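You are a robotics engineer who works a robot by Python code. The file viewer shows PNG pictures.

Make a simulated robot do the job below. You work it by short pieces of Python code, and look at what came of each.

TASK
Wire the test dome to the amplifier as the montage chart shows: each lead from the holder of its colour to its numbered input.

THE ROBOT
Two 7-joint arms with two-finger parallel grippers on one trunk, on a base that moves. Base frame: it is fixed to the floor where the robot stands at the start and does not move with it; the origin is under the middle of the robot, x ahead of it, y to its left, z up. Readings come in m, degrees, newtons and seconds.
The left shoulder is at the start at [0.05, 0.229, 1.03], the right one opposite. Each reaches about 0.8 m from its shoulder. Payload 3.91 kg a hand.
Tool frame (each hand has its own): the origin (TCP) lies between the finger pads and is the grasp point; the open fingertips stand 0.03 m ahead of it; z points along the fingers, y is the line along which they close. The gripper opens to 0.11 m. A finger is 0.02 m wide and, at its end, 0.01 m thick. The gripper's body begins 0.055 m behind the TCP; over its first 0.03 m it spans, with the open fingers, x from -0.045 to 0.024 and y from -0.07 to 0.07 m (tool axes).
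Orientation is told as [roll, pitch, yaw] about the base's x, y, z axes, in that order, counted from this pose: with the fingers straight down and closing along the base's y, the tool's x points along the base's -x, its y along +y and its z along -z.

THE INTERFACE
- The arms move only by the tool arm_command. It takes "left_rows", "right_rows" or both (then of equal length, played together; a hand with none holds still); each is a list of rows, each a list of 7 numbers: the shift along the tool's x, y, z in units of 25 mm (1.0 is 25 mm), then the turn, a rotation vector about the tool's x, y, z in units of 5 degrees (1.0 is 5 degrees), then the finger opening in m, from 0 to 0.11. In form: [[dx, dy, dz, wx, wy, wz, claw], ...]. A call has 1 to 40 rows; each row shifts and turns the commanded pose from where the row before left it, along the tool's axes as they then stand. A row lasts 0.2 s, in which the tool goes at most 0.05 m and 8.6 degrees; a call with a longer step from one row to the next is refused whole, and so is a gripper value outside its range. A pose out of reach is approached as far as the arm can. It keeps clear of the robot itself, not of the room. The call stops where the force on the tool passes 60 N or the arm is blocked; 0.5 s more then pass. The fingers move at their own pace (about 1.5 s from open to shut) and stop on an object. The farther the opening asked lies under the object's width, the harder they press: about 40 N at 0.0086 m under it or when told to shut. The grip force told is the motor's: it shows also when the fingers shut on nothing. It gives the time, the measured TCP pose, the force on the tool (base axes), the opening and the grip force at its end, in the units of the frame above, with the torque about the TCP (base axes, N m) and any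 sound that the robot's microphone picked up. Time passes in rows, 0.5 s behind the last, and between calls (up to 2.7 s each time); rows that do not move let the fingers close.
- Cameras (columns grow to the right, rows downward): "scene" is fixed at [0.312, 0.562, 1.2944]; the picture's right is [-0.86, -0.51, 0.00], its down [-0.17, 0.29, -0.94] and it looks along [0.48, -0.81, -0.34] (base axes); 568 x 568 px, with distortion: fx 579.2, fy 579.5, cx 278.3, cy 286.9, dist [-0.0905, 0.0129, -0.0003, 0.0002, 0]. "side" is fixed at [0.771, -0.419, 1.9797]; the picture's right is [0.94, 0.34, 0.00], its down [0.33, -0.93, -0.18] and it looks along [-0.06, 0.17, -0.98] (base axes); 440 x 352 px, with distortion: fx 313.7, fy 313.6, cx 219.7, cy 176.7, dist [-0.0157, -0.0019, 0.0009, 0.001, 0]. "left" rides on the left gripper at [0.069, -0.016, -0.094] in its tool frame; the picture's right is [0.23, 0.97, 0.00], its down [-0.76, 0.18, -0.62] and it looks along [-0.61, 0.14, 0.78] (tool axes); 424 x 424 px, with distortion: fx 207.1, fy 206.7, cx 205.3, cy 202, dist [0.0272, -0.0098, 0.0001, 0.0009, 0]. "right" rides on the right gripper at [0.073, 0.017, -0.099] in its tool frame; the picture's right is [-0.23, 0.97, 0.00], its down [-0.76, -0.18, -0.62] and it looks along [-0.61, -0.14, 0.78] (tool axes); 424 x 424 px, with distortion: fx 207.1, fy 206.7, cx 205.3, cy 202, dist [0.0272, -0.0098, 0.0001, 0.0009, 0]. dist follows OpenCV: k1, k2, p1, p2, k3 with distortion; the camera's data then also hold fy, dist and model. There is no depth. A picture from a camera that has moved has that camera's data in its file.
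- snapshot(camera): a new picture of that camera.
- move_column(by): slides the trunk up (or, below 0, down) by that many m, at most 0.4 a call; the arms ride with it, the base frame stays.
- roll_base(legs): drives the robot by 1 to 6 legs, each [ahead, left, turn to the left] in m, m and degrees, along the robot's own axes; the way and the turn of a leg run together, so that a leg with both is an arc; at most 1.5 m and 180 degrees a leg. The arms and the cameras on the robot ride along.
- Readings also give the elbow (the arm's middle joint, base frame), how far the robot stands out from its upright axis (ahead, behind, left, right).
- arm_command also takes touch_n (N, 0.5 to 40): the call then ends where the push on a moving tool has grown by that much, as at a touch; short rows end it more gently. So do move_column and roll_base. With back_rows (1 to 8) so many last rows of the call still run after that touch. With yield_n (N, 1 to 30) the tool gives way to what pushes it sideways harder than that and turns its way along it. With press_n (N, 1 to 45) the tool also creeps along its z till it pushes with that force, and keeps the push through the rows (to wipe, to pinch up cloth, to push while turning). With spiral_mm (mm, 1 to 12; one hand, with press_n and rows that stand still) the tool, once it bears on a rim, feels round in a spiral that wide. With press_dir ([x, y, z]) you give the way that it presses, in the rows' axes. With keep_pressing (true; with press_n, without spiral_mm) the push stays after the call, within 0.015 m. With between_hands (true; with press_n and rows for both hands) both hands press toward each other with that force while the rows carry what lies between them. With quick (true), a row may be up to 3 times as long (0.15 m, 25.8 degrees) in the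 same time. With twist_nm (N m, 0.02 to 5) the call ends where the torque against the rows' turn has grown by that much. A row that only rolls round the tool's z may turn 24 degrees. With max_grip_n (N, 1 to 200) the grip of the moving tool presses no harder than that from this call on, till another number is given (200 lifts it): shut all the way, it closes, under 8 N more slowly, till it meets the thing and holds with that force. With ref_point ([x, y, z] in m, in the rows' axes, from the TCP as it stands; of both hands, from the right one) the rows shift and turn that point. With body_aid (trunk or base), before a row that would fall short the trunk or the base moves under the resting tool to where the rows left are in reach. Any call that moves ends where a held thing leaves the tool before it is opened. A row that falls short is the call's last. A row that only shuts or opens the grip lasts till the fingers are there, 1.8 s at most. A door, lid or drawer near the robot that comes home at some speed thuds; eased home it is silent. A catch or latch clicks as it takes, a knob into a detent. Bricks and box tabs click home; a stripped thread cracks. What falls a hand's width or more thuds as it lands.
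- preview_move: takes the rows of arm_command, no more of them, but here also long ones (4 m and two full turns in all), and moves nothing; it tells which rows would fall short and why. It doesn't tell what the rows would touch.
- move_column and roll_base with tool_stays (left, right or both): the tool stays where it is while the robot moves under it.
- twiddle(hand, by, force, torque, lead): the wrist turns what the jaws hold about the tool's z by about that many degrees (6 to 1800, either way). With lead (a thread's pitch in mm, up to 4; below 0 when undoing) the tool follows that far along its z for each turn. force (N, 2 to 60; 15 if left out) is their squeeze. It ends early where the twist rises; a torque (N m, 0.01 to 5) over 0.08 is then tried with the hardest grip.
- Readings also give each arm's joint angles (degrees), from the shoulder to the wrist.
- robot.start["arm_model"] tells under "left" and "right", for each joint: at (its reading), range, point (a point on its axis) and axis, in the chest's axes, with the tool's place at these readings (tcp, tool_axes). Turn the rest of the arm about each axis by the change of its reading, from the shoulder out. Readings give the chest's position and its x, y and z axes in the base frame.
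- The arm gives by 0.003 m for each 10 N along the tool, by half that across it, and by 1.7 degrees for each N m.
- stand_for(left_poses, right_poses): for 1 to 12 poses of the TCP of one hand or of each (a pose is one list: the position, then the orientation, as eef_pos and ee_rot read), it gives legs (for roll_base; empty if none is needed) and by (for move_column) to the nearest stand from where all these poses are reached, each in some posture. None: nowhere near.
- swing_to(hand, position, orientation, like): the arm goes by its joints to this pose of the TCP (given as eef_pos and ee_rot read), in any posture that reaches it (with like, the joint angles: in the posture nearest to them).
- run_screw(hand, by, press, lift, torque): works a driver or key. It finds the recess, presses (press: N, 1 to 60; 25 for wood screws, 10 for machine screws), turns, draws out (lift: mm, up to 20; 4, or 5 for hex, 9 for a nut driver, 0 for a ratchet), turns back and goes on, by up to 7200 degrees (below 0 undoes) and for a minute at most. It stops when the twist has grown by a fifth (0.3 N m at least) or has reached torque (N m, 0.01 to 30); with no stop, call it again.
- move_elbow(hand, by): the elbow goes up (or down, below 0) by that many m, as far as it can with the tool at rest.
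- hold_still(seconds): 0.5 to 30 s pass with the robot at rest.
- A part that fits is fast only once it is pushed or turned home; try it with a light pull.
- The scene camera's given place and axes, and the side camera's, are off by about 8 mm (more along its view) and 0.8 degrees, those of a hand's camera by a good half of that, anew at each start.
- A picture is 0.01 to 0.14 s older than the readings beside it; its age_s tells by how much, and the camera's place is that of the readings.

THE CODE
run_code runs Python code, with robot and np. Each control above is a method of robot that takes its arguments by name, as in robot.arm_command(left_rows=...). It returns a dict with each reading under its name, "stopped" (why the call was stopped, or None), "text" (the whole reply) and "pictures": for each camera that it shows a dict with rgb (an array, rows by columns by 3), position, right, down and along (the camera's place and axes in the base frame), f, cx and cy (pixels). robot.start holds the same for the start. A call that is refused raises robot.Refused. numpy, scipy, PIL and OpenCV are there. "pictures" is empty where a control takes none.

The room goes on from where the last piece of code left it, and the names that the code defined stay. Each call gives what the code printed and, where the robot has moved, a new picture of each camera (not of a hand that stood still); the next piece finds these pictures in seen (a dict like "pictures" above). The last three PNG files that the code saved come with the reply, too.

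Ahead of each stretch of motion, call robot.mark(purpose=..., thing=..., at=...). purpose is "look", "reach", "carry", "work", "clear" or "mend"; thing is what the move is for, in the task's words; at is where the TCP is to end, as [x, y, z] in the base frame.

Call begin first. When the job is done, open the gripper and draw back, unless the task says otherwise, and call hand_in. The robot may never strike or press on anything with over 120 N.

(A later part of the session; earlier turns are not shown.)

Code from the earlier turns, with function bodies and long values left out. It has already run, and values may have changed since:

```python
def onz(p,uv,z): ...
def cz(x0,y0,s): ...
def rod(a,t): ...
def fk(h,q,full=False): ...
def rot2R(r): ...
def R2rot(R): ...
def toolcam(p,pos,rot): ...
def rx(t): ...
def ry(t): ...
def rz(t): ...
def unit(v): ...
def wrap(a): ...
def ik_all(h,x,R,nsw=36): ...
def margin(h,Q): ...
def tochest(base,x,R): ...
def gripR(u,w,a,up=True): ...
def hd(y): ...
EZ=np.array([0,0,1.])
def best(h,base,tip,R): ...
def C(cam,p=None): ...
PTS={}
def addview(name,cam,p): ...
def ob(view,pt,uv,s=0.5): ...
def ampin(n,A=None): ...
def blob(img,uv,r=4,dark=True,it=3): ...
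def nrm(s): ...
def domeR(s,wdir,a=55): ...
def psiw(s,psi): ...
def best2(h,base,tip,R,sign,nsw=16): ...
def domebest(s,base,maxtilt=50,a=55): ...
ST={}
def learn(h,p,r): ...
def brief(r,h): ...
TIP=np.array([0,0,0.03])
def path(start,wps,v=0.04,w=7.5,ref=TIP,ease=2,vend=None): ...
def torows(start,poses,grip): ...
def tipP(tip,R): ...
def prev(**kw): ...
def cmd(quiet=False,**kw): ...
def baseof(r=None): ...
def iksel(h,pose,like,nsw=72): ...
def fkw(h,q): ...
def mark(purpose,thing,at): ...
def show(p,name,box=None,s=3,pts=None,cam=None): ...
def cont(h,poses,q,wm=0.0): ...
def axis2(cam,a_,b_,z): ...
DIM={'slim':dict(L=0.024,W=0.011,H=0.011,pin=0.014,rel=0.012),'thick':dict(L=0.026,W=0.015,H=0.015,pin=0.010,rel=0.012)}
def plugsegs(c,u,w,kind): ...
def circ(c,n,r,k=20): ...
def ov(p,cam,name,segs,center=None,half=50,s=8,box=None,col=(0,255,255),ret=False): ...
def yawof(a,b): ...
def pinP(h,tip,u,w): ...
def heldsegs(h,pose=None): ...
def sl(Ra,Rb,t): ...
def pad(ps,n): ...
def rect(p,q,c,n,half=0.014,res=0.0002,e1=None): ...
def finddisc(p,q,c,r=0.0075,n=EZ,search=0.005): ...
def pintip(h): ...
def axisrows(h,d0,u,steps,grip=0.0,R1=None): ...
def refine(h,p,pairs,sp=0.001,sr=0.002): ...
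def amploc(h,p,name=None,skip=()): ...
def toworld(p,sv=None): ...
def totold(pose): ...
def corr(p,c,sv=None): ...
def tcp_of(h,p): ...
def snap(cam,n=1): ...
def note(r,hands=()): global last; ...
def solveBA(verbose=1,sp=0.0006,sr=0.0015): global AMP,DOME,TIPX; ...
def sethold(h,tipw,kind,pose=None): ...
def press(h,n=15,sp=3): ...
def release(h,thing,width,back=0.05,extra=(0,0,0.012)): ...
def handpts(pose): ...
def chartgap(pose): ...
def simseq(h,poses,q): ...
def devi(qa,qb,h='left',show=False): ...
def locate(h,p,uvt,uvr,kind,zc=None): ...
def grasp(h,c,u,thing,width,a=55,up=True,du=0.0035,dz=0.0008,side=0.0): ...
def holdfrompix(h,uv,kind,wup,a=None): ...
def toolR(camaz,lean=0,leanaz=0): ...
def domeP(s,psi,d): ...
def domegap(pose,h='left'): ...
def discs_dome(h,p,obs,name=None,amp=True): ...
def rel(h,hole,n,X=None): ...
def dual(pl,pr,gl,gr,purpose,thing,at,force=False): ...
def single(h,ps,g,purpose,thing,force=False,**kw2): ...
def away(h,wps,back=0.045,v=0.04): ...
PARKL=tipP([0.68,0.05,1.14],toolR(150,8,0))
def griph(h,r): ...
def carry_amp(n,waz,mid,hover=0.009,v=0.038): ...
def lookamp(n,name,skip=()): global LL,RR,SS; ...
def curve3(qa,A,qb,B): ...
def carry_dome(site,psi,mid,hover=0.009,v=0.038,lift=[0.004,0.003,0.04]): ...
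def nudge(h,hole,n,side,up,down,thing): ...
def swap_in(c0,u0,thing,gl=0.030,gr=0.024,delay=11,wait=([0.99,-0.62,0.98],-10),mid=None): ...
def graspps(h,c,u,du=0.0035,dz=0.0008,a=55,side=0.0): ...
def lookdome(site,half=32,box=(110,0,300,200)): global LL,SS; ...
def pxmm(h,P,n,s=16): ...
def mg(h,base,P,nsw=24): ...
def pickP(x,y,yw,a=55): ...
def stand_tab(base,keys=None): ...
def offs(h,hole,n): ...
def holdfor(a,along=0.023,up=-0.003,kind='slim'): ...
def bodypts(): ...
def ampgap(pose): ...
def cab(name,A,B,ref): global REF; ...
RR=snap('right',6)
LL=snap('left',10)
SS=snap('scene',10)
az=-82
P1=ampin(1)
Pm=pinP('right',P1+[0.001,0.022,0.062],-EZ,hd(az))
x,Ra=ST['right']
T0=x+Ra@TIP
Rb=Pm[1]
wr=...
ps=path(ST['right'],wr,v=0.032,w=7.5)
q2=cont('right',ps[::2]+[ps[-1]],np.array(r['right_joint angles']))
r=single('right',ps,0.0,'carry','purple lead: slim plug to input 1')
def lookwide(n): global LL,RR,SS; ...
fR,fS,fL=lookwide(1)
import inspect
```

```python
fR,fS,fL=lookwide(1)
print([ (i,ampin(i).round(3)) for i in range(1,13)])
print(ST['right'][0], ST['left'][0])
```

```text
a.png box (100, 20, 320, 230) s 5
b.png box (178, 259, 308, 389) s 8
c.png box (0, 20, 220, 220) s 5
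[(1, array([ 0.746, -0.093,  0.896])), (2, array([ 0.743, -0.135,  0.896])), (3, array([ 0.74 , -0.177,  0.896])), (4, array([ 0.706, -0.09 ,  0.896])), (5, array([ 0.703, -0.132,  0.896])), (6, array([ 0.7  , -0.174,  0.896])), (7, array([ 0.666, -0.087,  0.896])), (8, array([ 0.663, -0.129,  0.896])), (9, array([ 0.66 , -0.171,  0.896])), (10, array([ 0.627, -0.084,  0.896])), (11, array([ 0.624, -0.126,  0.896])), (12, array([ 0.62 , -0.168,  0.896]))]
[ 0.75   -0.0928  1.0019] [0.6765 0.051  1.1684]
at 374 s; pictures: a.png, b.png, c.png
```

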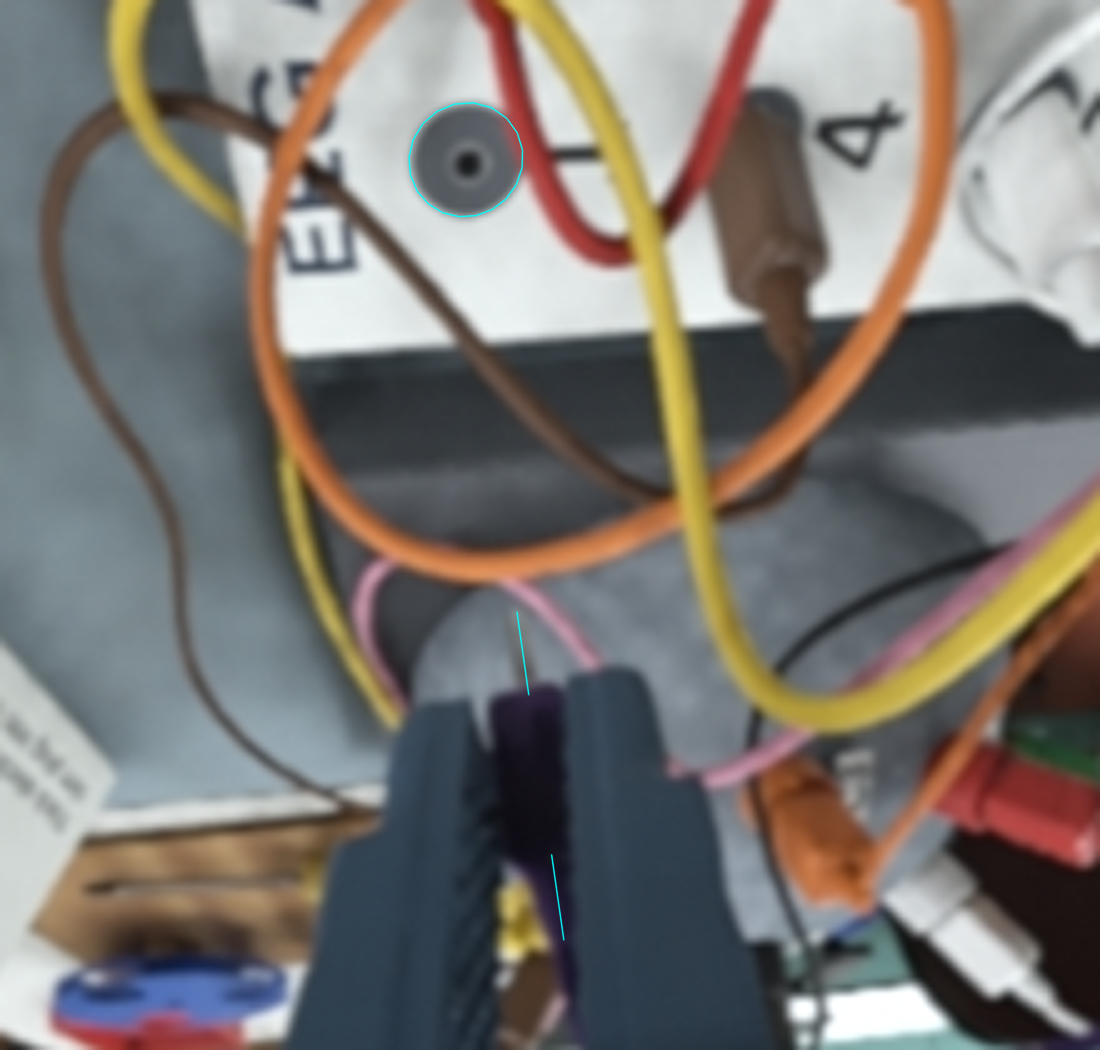

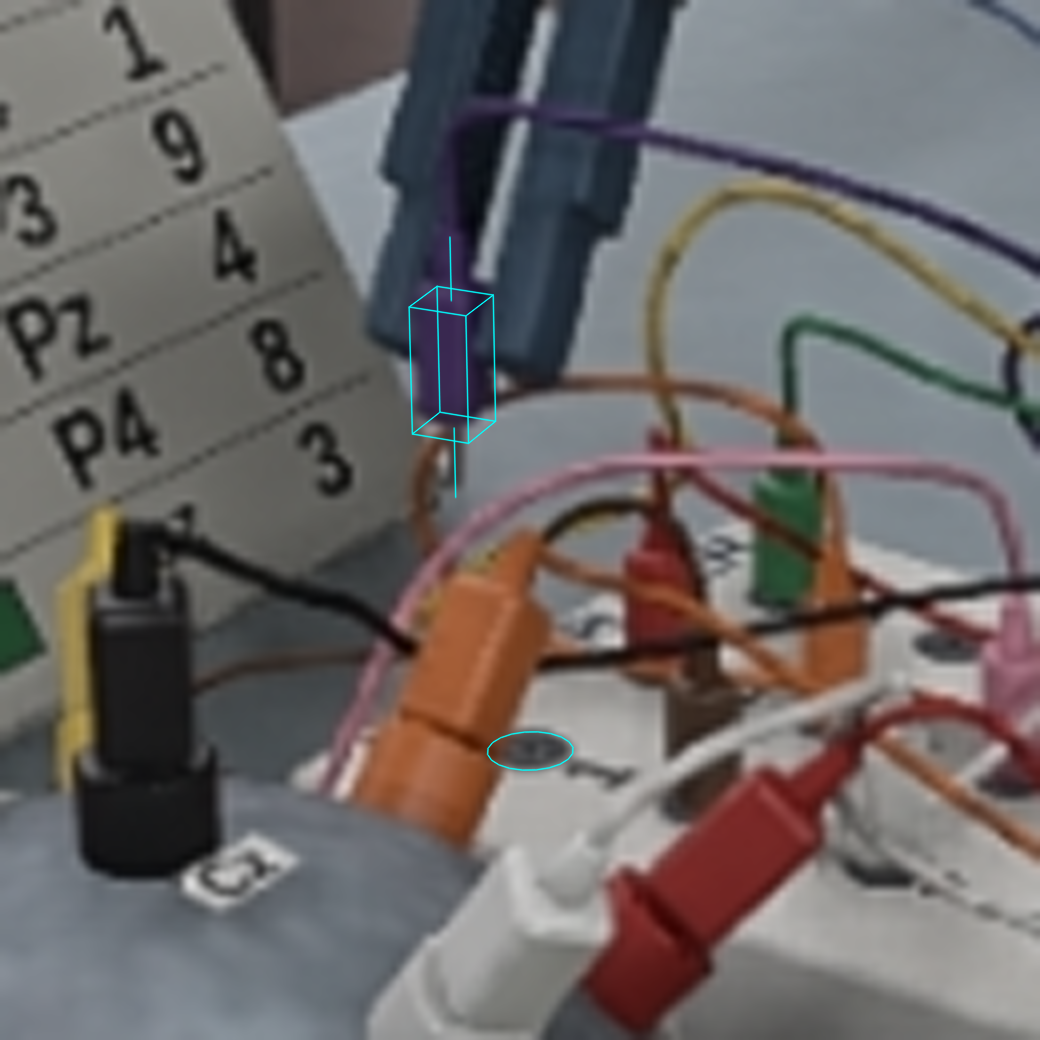

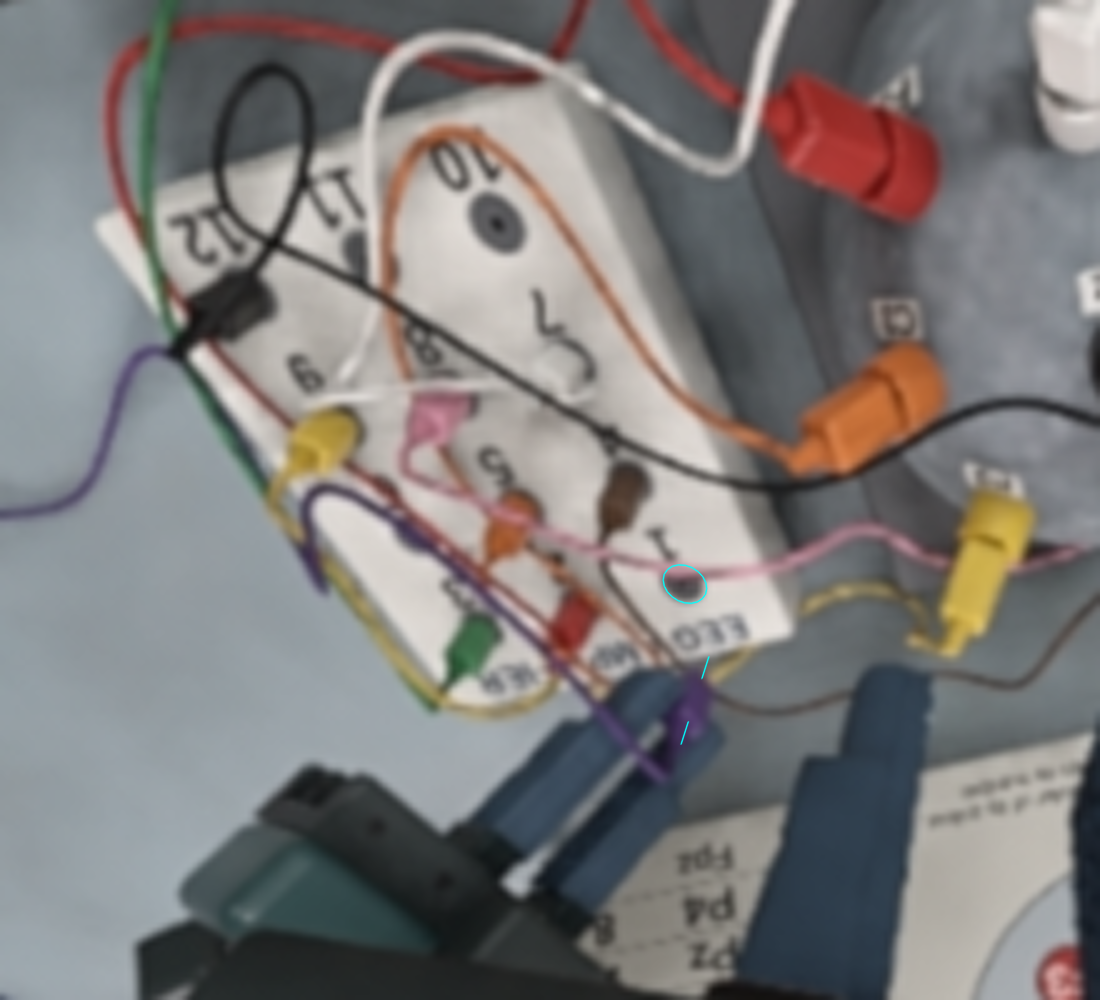

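```python
R=ST['right'][1]
w=[pinP('right',P1+[0.001,0.021,0.030],-EZ,hd(az)),pinP('right',P1+[0.001,0.016,0.013],-EZ,hd(az)),pinP('right',P1+[0,0,0.009],-EZ,hd(az))]
ps=path(ST['right'],w,v=0.012,w=6)
r=single('right',ps,0.0,'carry','purple lead plug to input 1')
p2,fR,fS,fL=lookamp(1,None)
```

```text
rows 8 chart 0.132
preview: every row is in reach
right t 376.1 stop None tcp [ 0.7493 -0.1132  0.9542] rot [  0.2 -34.9  97.6] F [0.3, 0.6, 1.5] M [0.03, 0.0, -0.02] w 0.011 g 40.0 q [83.0, -8.1, -95.4, 65.7, 99.3, -50.5, -24.3]
    ["right joints allow a turn about the tool's z of: [220.0, -140.0]"]
no discs
side 0.1 up(w) 0.1 height 10.9, tilt 0.3
a.png box (130, 70, 290, 230) s 6
b.png box (198, 295, 288, 385) s 11
c.png box (0, 20, 200, 210) s 5
at 376 s; pictures: scene, right, side, a.png, b.png, c.png
```

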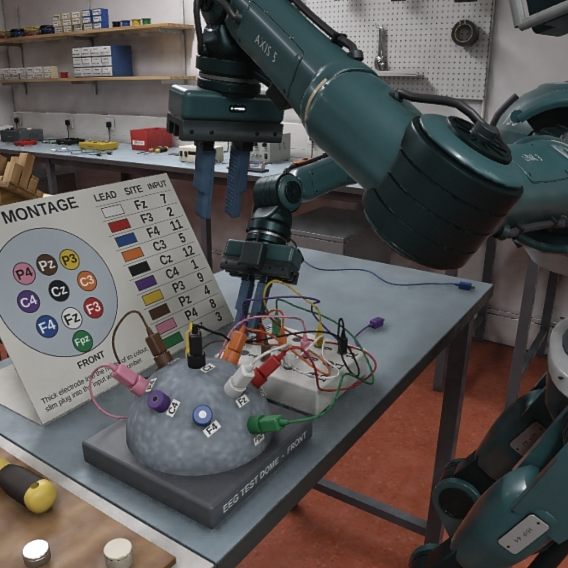

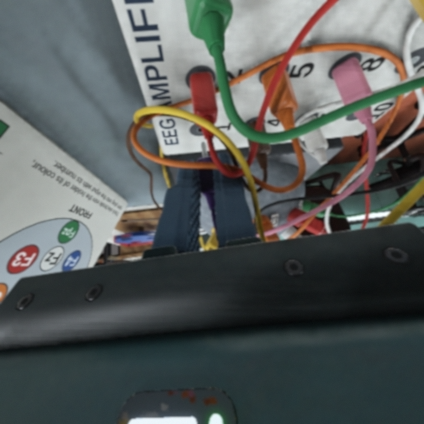

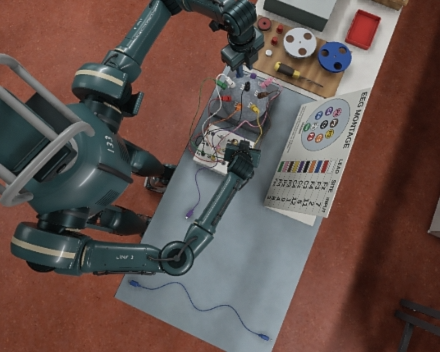

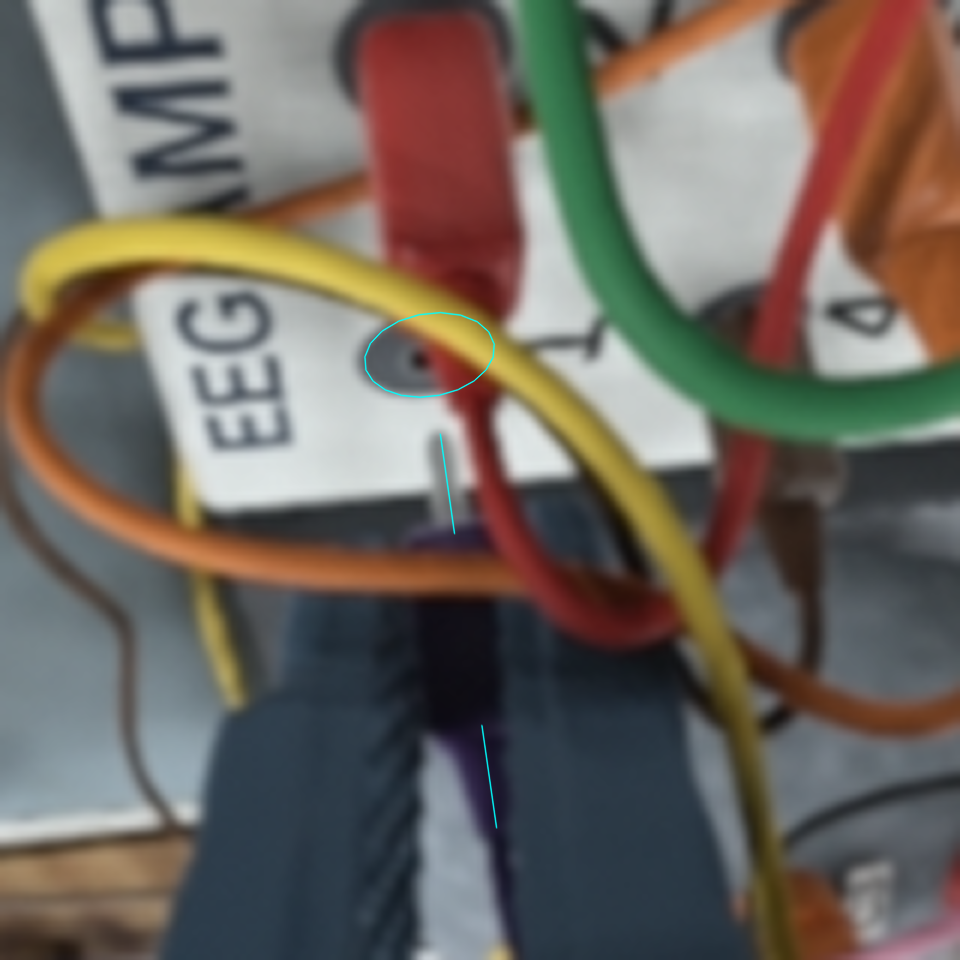

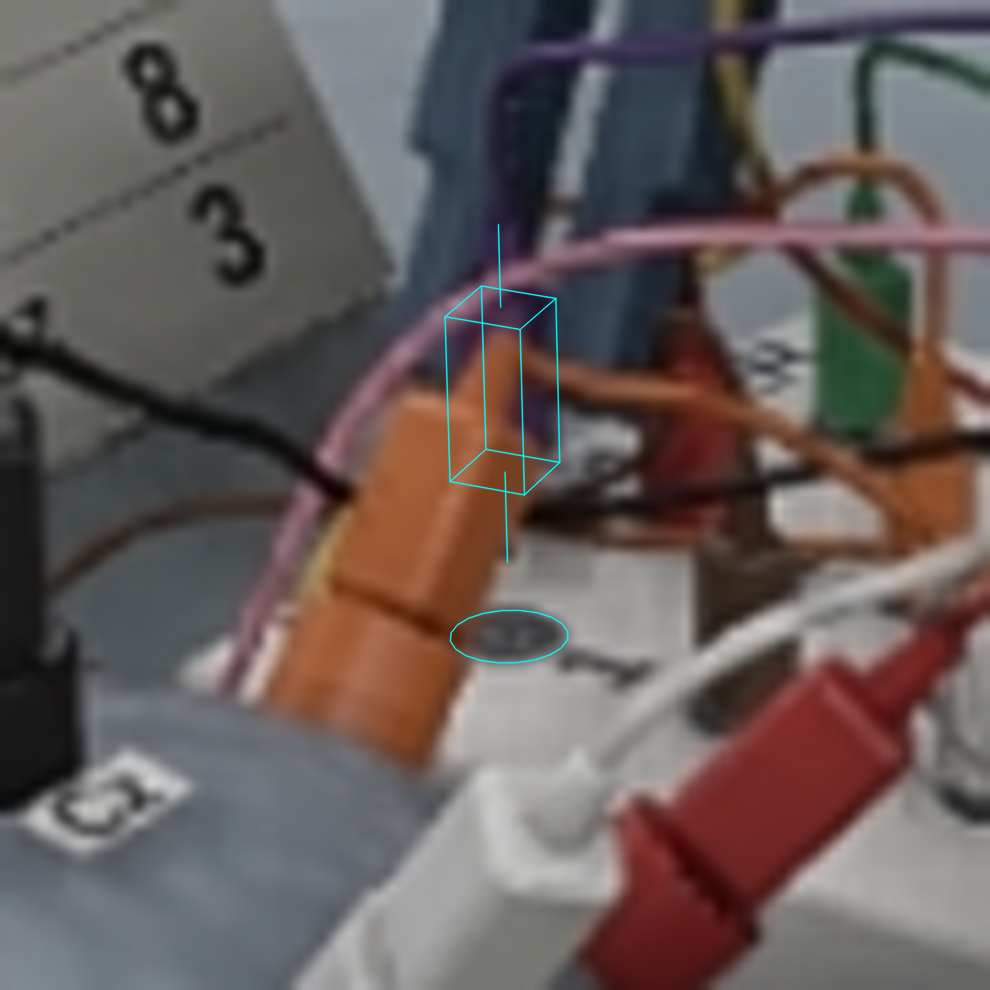

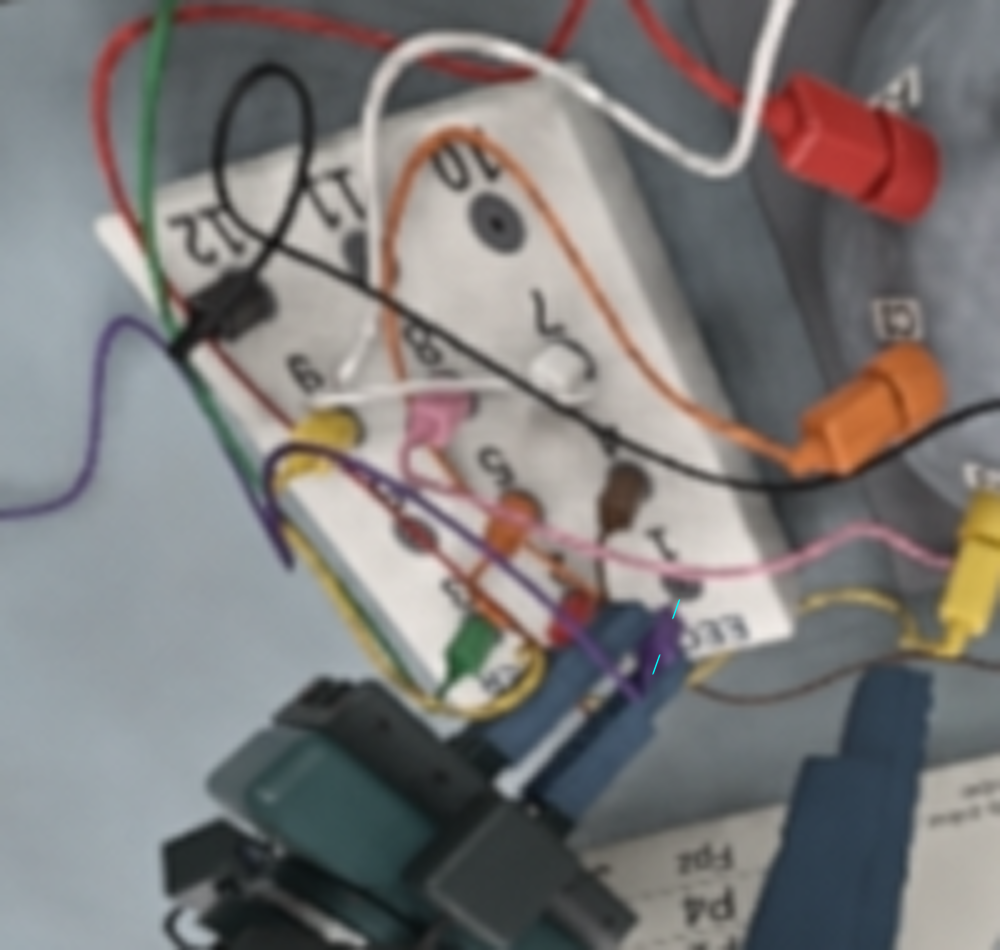

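```python
Hh=onz(C('right',RR),fR(422,360),0.8957);print((Hh-P1)*1000)
Hh=P1+0.7*(Hh-P1)
o=offs('right',Hh,EZ);print(o)
r=nudge('right',Hh,EZ,-o[0],-o[1],o[2]-2.0,'purple lead plug into input 1')
r=press('right',15,3);print(rel('right',P1,EZ))
RR=snap('right',3);show(RR,'a.png',(130,70,290,230),6)
SS=snap('scene',3);ov(SS,'scene','b.png',[],center=P1+[0,0,0.02],half=45,s=11)
```

```text
[0.9304 0.421  0.0316]
(np.float64(-0.6230688594373031), np.float64(0.3283530737750859), np.float64(10.914233545095131))
right t 376.6 stop None tcp [ 0.7492 -0.1125  0.9458] rot [  0.5 -35.   97.5] F [0.1, 1.5, 1.6] M [0.0, 0.01, -0.03] w 0.011 g 39.9 q [81.9, -8.5, -95.5, 64.7, 99.1, -50.1, -25.1]
    ["right joints allow a turn about the tool's z of: [220.0, -140.0]"]
side -0.8 up(w) -0.5 height 2.5, tilt 0.4
right t 380.6 stop stopped in row 2 (right hand): it sank and bears again, or is held from two sides; the commanded pose is now the measured one tcp [ 0.7473 -0.1124  0.9285] rot [ -0.2 -34.8  97.1] F [-1.2, 0.5, 4.0] M [-0.1, 0.04, -0.04] w 0.011 g 40.2 q [80.3, -8.7, -96.6, 64.4, 96.9, -48.7, -24.1]
    ["right joints allow a turn about the tool's z of: [200.0, -140.0]", 'the right tool went since the first touch: [-0.0005, 0.0001, -0.009]', 'heard: snap', 'stopped in row 2 (right hand): it sank and bears again, or is held from two sides; the commanded pose is now the measured one']
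side -1.3 up(w) -0.8 height -14.9, tilt 0.4
b.png box (198, 295, 288, 385) s 11
at 381 s; pictures: scene, right, side, a.png, b.png
```

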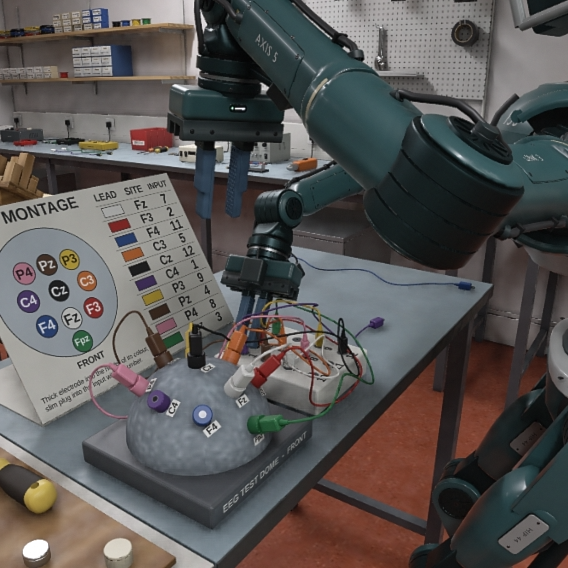

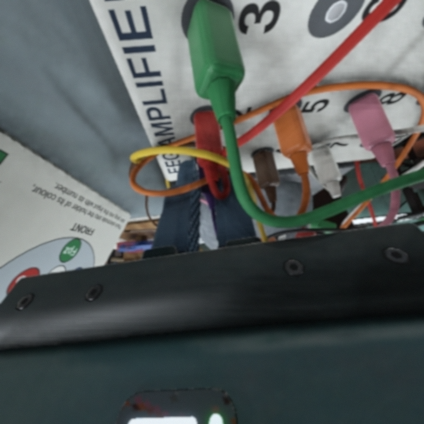

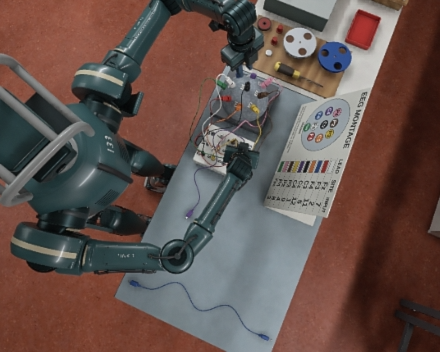

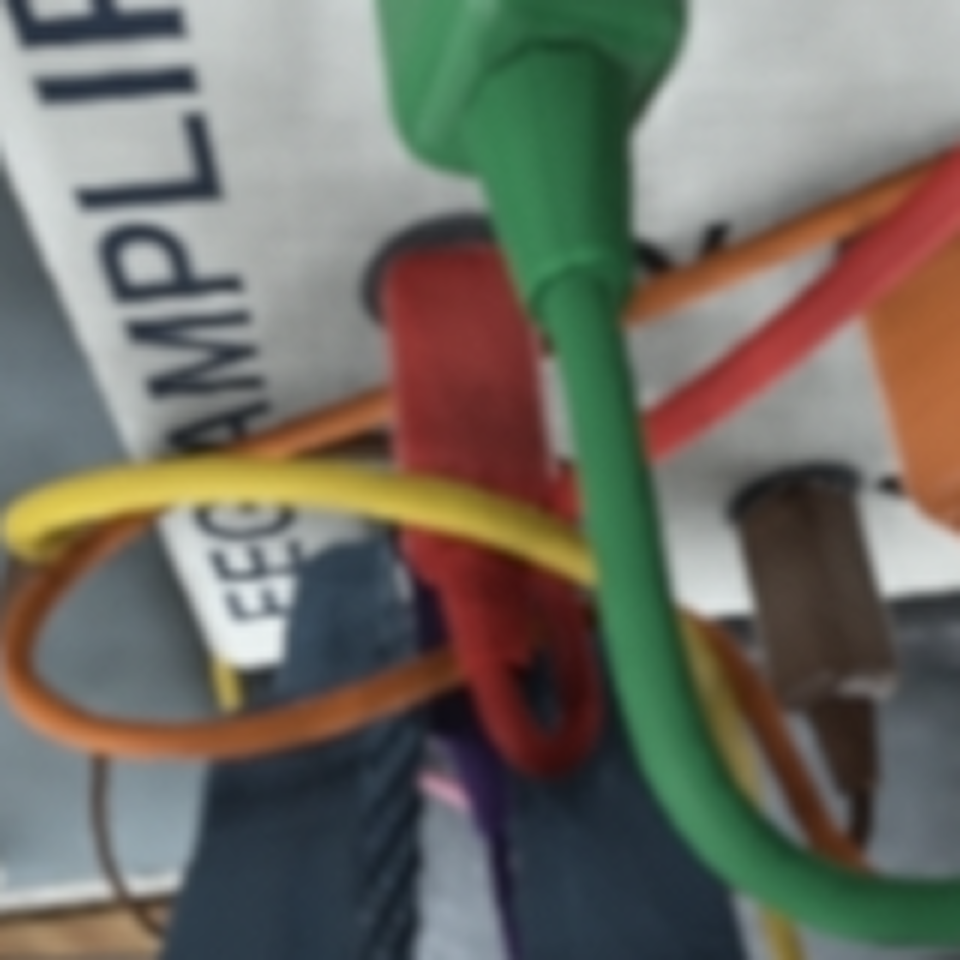

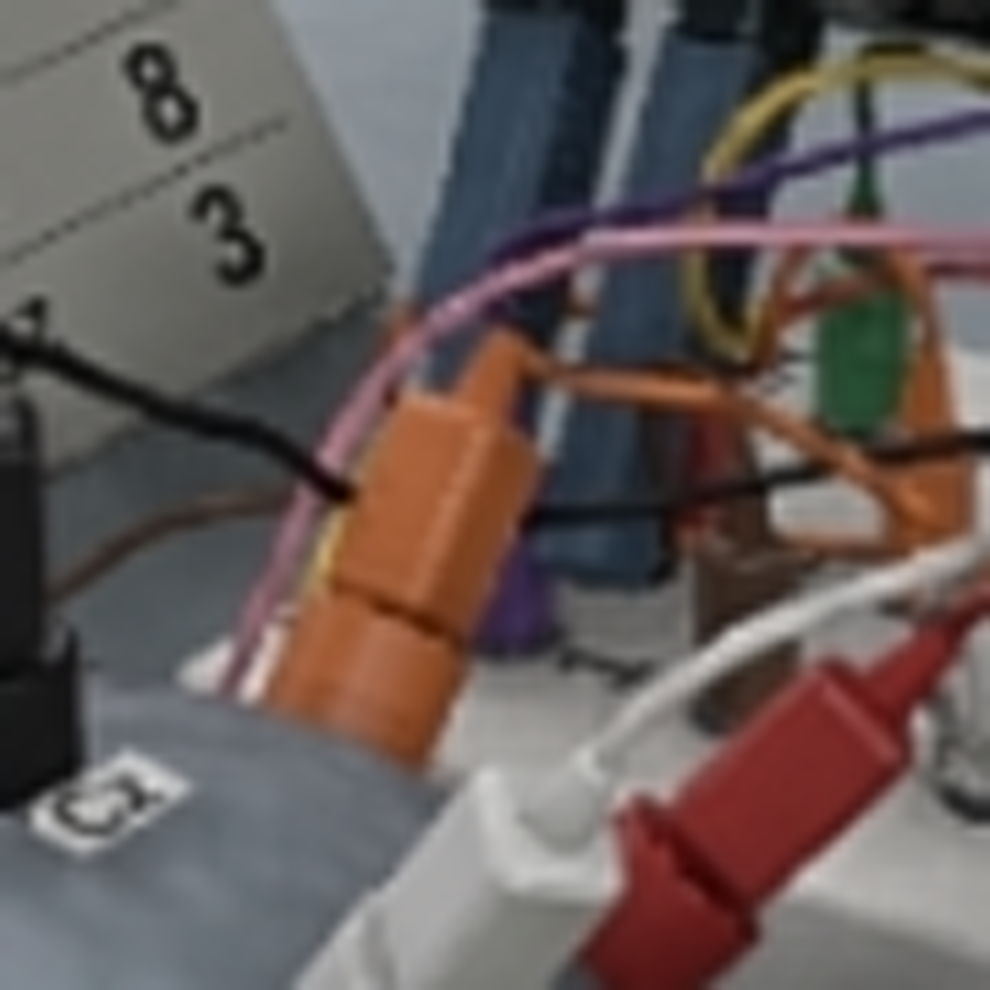

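```python
SS=snap('scene',8);SD=snap('side',8)
fS=ov(SS,'scene','a.png',[],box=(355,305,400,345),s=22)
fD=ov(SD,'side','b.png',[],box=(170,195,210,235),s=24)
fD2=ov(SD,'side','c.png',[],box=(120,260,290,352),s=6)
print(DIM, PTS['blueF'], PARKL[0], [k for k in PTS])
```

```text
a.png box (355, 305, 400, 345) s 22
b.png box (170, 195, 210, 235) s 24
c.png box (120, 260, 290, 352) s 6
{'slim': {'L': 0.024, 'W': 0.011, 'H': 0.011, 'pin': 0.0135, 'rel': 0.012}, 'thick': {'L': 0.026, 'W': 0.014, 'H': 0.014, 'pin': 0.009, 'rel': 0.012}} [ 1.0286 -0.6803  0.8563] [0.6758 0.05   1.1697] ['C3', 'C4', 'Cz', 'F3', 'F4', 'Fpz', 'Fz', 'P3', 'P4', 'Pz', 'blackF', 'blackN', 'blueF', 'blueN', 'brownT', 'corner', 'greenF', 'greenN', 'oraN', 'pinkN', 'purpF', 'purpN', 'redN', 'whiteN', 'yelN', 'brownS', 'oraF', 'pinkF', 'redF', 'whiteF', 'yelF', 'greentip', 'pinktip', 'redtip', 'yeltip', 'browntip']
at 381 s; pictures: a.png, b.png, c.png
```

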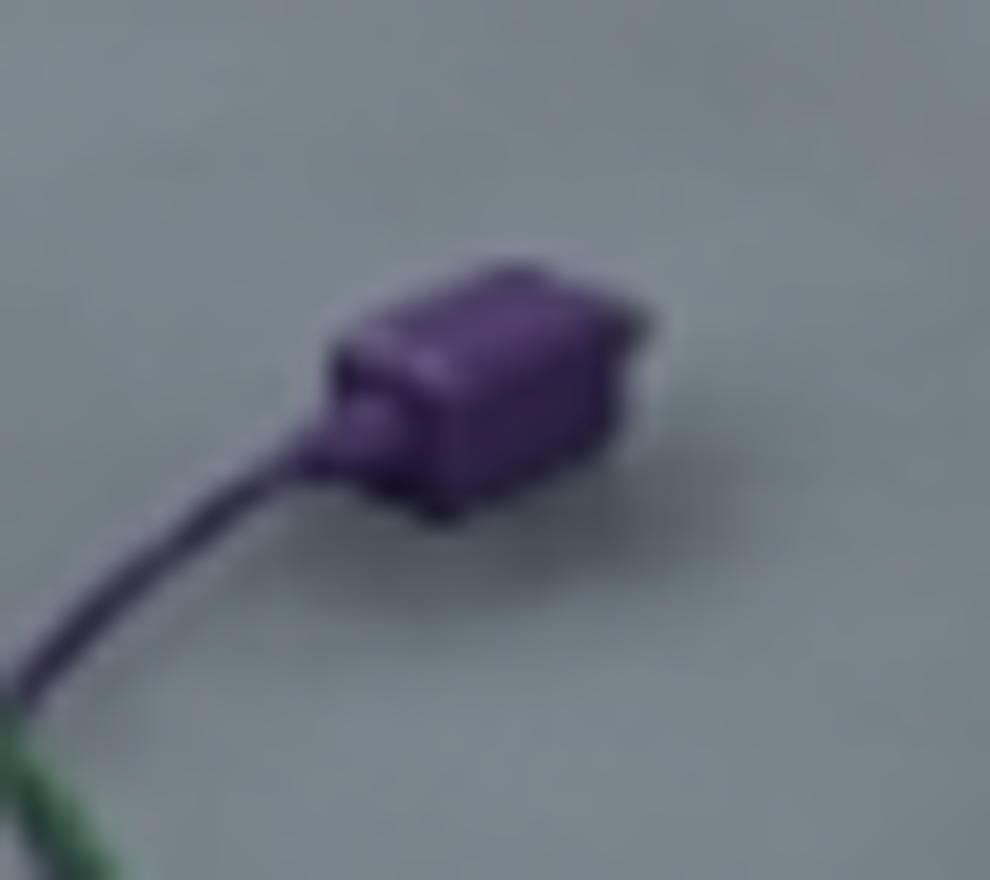

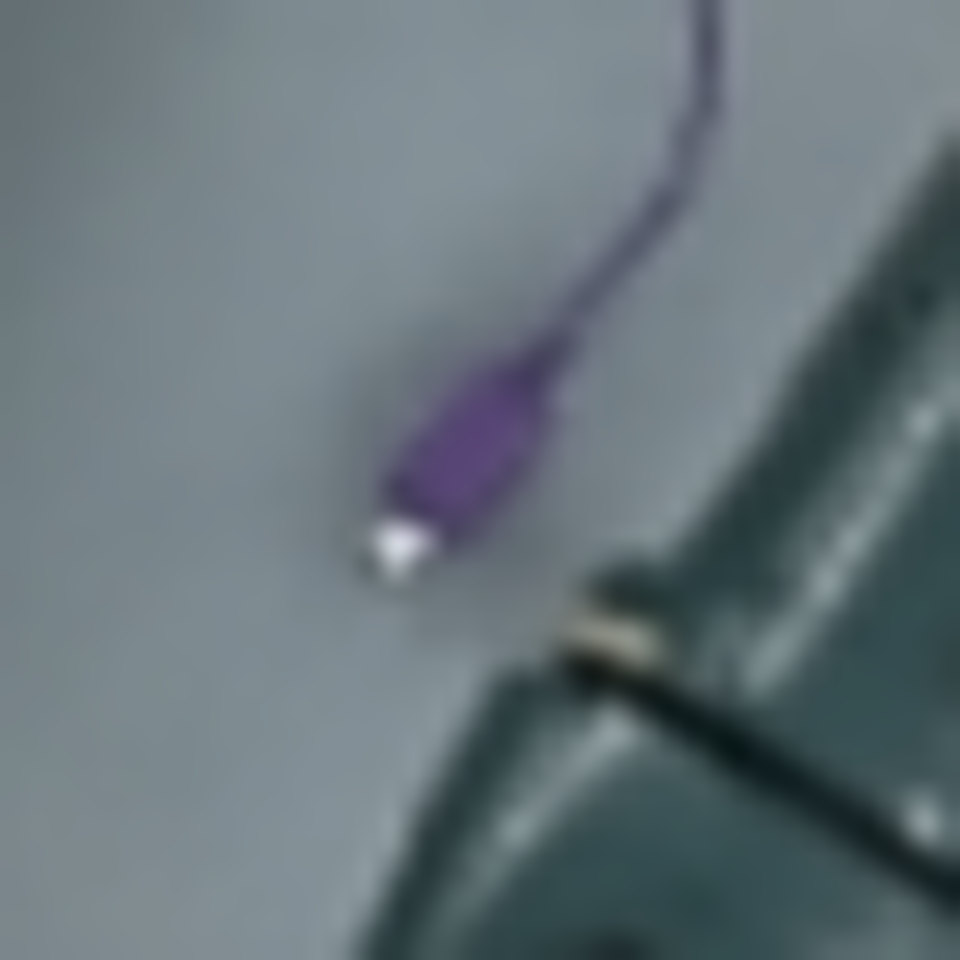

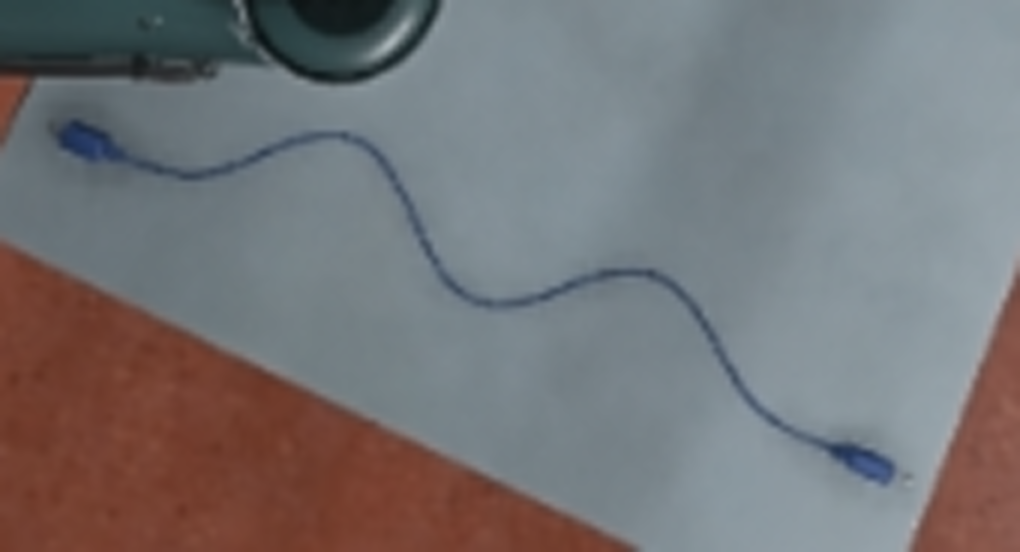

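```python
c1,u1=locate('side',SD,fD(385,570),fD(570,335),'thick')
c2,u2=locate('scene',SS,fS(650,315),fS(300,460),'thick')
cP=(c1+c2)/2;uP=unit(u1+u2);print(cP,np.degrees(np.arctan2(uP[1],uP[0])))
ov(SS,'scene','a.png',plugsegs(cP,uP,EZ,'thick'),box=(355,305,400,345),s=22)
ov(SD,'side','b.png',plugsegs(cP,uP,EZ,'thick'),box=(170,195,210,235),s=24)
cB,uB=locate('side',SD,fD2(910,480),fD2(828,447),'slim')
print(PTS['C4'],nrm('C4'),PTS['F4'],nrm('F4'))
```

```text
centre [ 0.6472 -0.3822  0.8573] yaw -107.8 length 44.0 of 47.0
centre [ 0.6467 -0.3851  0.8573] yaw -108.3 length 45.7 of 47.0
[ 0.6469 -0.3836  0.8573] -108.05090495055643
a.png box (355, 305, 400, 345) s 22
b.png box (170, 195, 210, 235) s 24
centre [ 1.029  -0.6803  0.8558] yaw -1.1 length 48.6 of 49.5
[0.6953 0.1546 0.9601] [0.0367 0.6665 0.7446] [0.6411 0.143  0.9524] [-0.4932  0.5541  0.6706]
at 381 s; pictures: a.png, b.png
```

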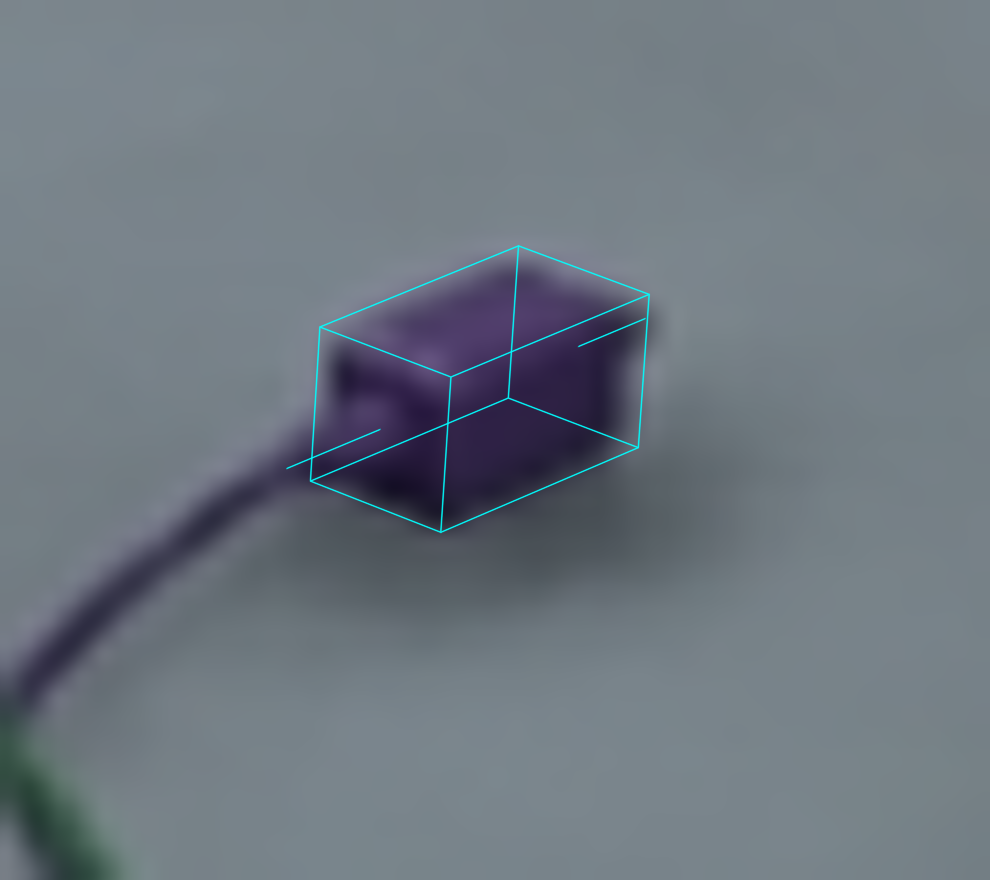

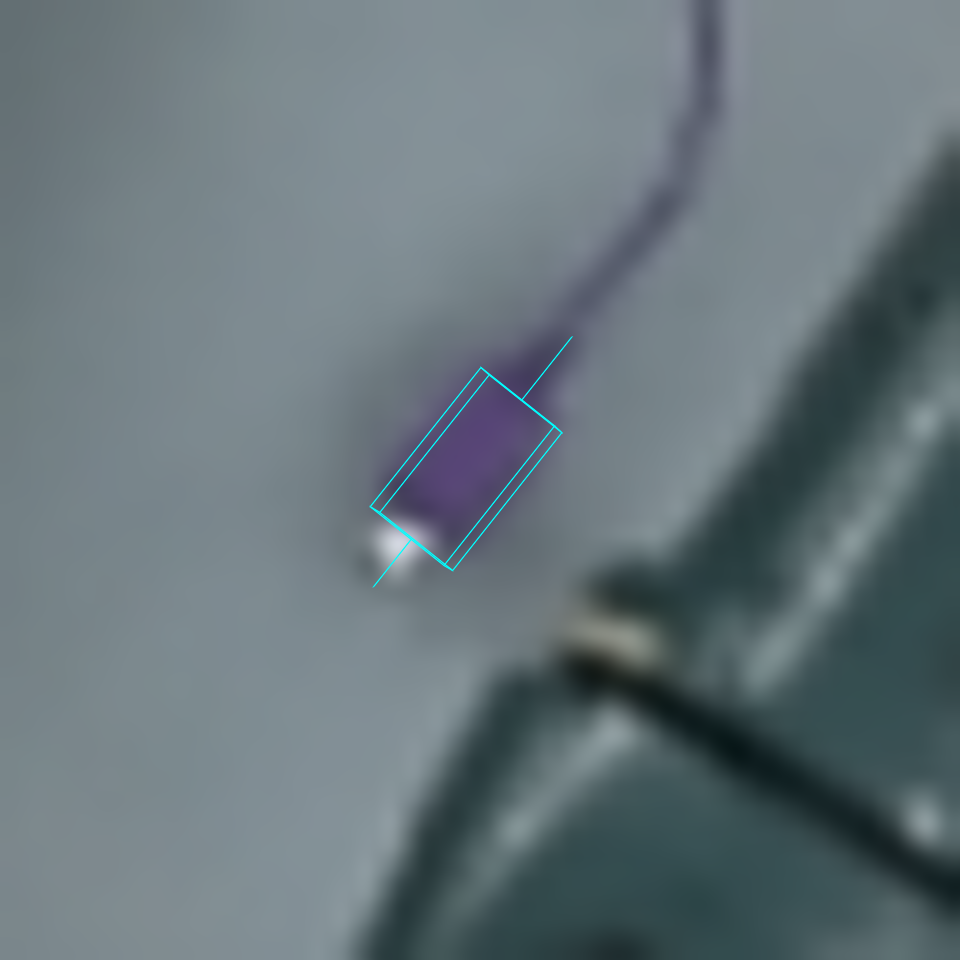

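```python
RbB=gripR(uB,EZ,55);HB=cB-0.012*uB+[0,0,0.032]
Ra=ST['right'][1];x=ST['right'][0]
T0=x+Ra@TIP
pr=away('right',[tipP(T0-0.06*Ra[:,2]+[0.01,-0.04,0.07],sl(Ra,RbB,0.08)),tipP([0.86,-0.36,1.05],sl(Ra,RbB,0.45)),tipP([0.98,-0.60,0.96],sl(Ra,RbB,0.92)),tipP(HB,RbB)],v=0.042,back=0.06)
RbP=gripR(uP,EZ,55);HP=cP-0.012*uP+[0,0,0.032];RaL=ST['left'][1]
pl=[ST['left']]*10+path(ST['left'],[tipP([0.67,-0.18,1.11],sl(RaL,RbP,0.5)),tipP([0.655,-0.345,1.0],sl(RaL,RbP,0.95)),tipP(HP,RbP)])
print(len(pl),len(pr))
qR=np.array(r['right_joint_angles']) if 'right_joint_angles' in r else None
print([k for k in r.keys()])
```

```text
30 22
['stopped', 'text', 'time_s', 'left_eef_pos', 'left_ee_rot', 'left_contact_force', 'left_mean force', 'left_moment', 'left_width', 'left_gripper_force', 'left_joint angles', 'left_elbow', 'right_eef_pos', 'right_ee_rot', 'right_contact_force', 'right_mean force', 'right_moment', 'right_width', 'right_gripper_force', 'right_joint angles', 'right_elbow', "right joints allow a turn about the tool's z of", 'the right tool went since the first touch', 'trunk travel left (down, up)', 'robot x, y, heading', 'stands out', 'chest position', 'chest axes', 'heard', 'stopped in row 2 (right hand)', 'pictures']
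at 381 s; pictures: none, as the robot has not moved
```

```python
qR=np.array(r['right_joint angles']);qL=np.array(r['left_joint angles'])
print(simseq('right',pr[::2]+[pr[-1]],qR),simseq('left',pl[10::2]+[pl[-1]],qL))
gr=[0.018]*7+[0.024]*(len(pr)-7)
gl=[0.024]*10+[0.028]*(len(pl)-10)
r=dual(pl,pr,gl,gr,'reach','purple lead electrode',pl[-1][0])
LL=snap('left',5);RR=snap('right',5);SS=snap('scene',5)
fX=ov(LL,'left','a.png',plugsegs(cP,uP,EZ,'thick'),box=(130,40,290,200),s=6)
fY=ov(RR,'right','b.png',plugsegs(cB,uB,EZ,'slim'),box=(130,40,290,200),s=6)
ov(SS,'scene','c.png',[],box=(180,260,400,420),s=5)
```

```text
(15, array([  92.,   50., -127.,   83.,   18.,  -30.,  -80.]), 17) (11, array([  82.,   36., -113.,  107.,  137.,  -34.,   98.]), 18)
rows 30 22 hand gap 0.196 chart 0.122
preview: every row is in reach
left t 388.1 stop None tcp [ 0.6601 -0.3486  0.908 ] rot [-0.4 55.  71.4] F [-0.1, 0.7, 0.3] M [0.0, 0.0, -0.02] w 0.0275 g 0.0 q [68.6, 39.4, -95.6, 107.3, 120.1, -43.5, 109.9]
    ["left joints allow a turn about the tool's z of: [290.0, -90.0]", "right joints allow a turn about the tool's z of: [360.0, -110.0]"]
right t 388.1 stop None tcp [ 0.9921 -0.6813  0.9042] rot [ -0.2  55.  178.9] F [-0.1, -0.8, 0.4] M [-0.01, 0.02, -0.01] w 0.0237 g 0.0 q [87.2, 51.9, -118.6, 83.0, 19.9, -30.8, -87.3]
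    ["left joints allow a turn about the tool's z of: [290.0, -90.0]", "right joints allow a turn about the tool's z of: [360.0, -110.0]"]
a.png box (130, 40, 290, 200) s 6
b.png box (130, 40, 290, 200) s 6
c.png box (180, 260, 400, 420) s 5
at 388 s; pictures: scene, right, left, side, a.png, b.png, c.png
```

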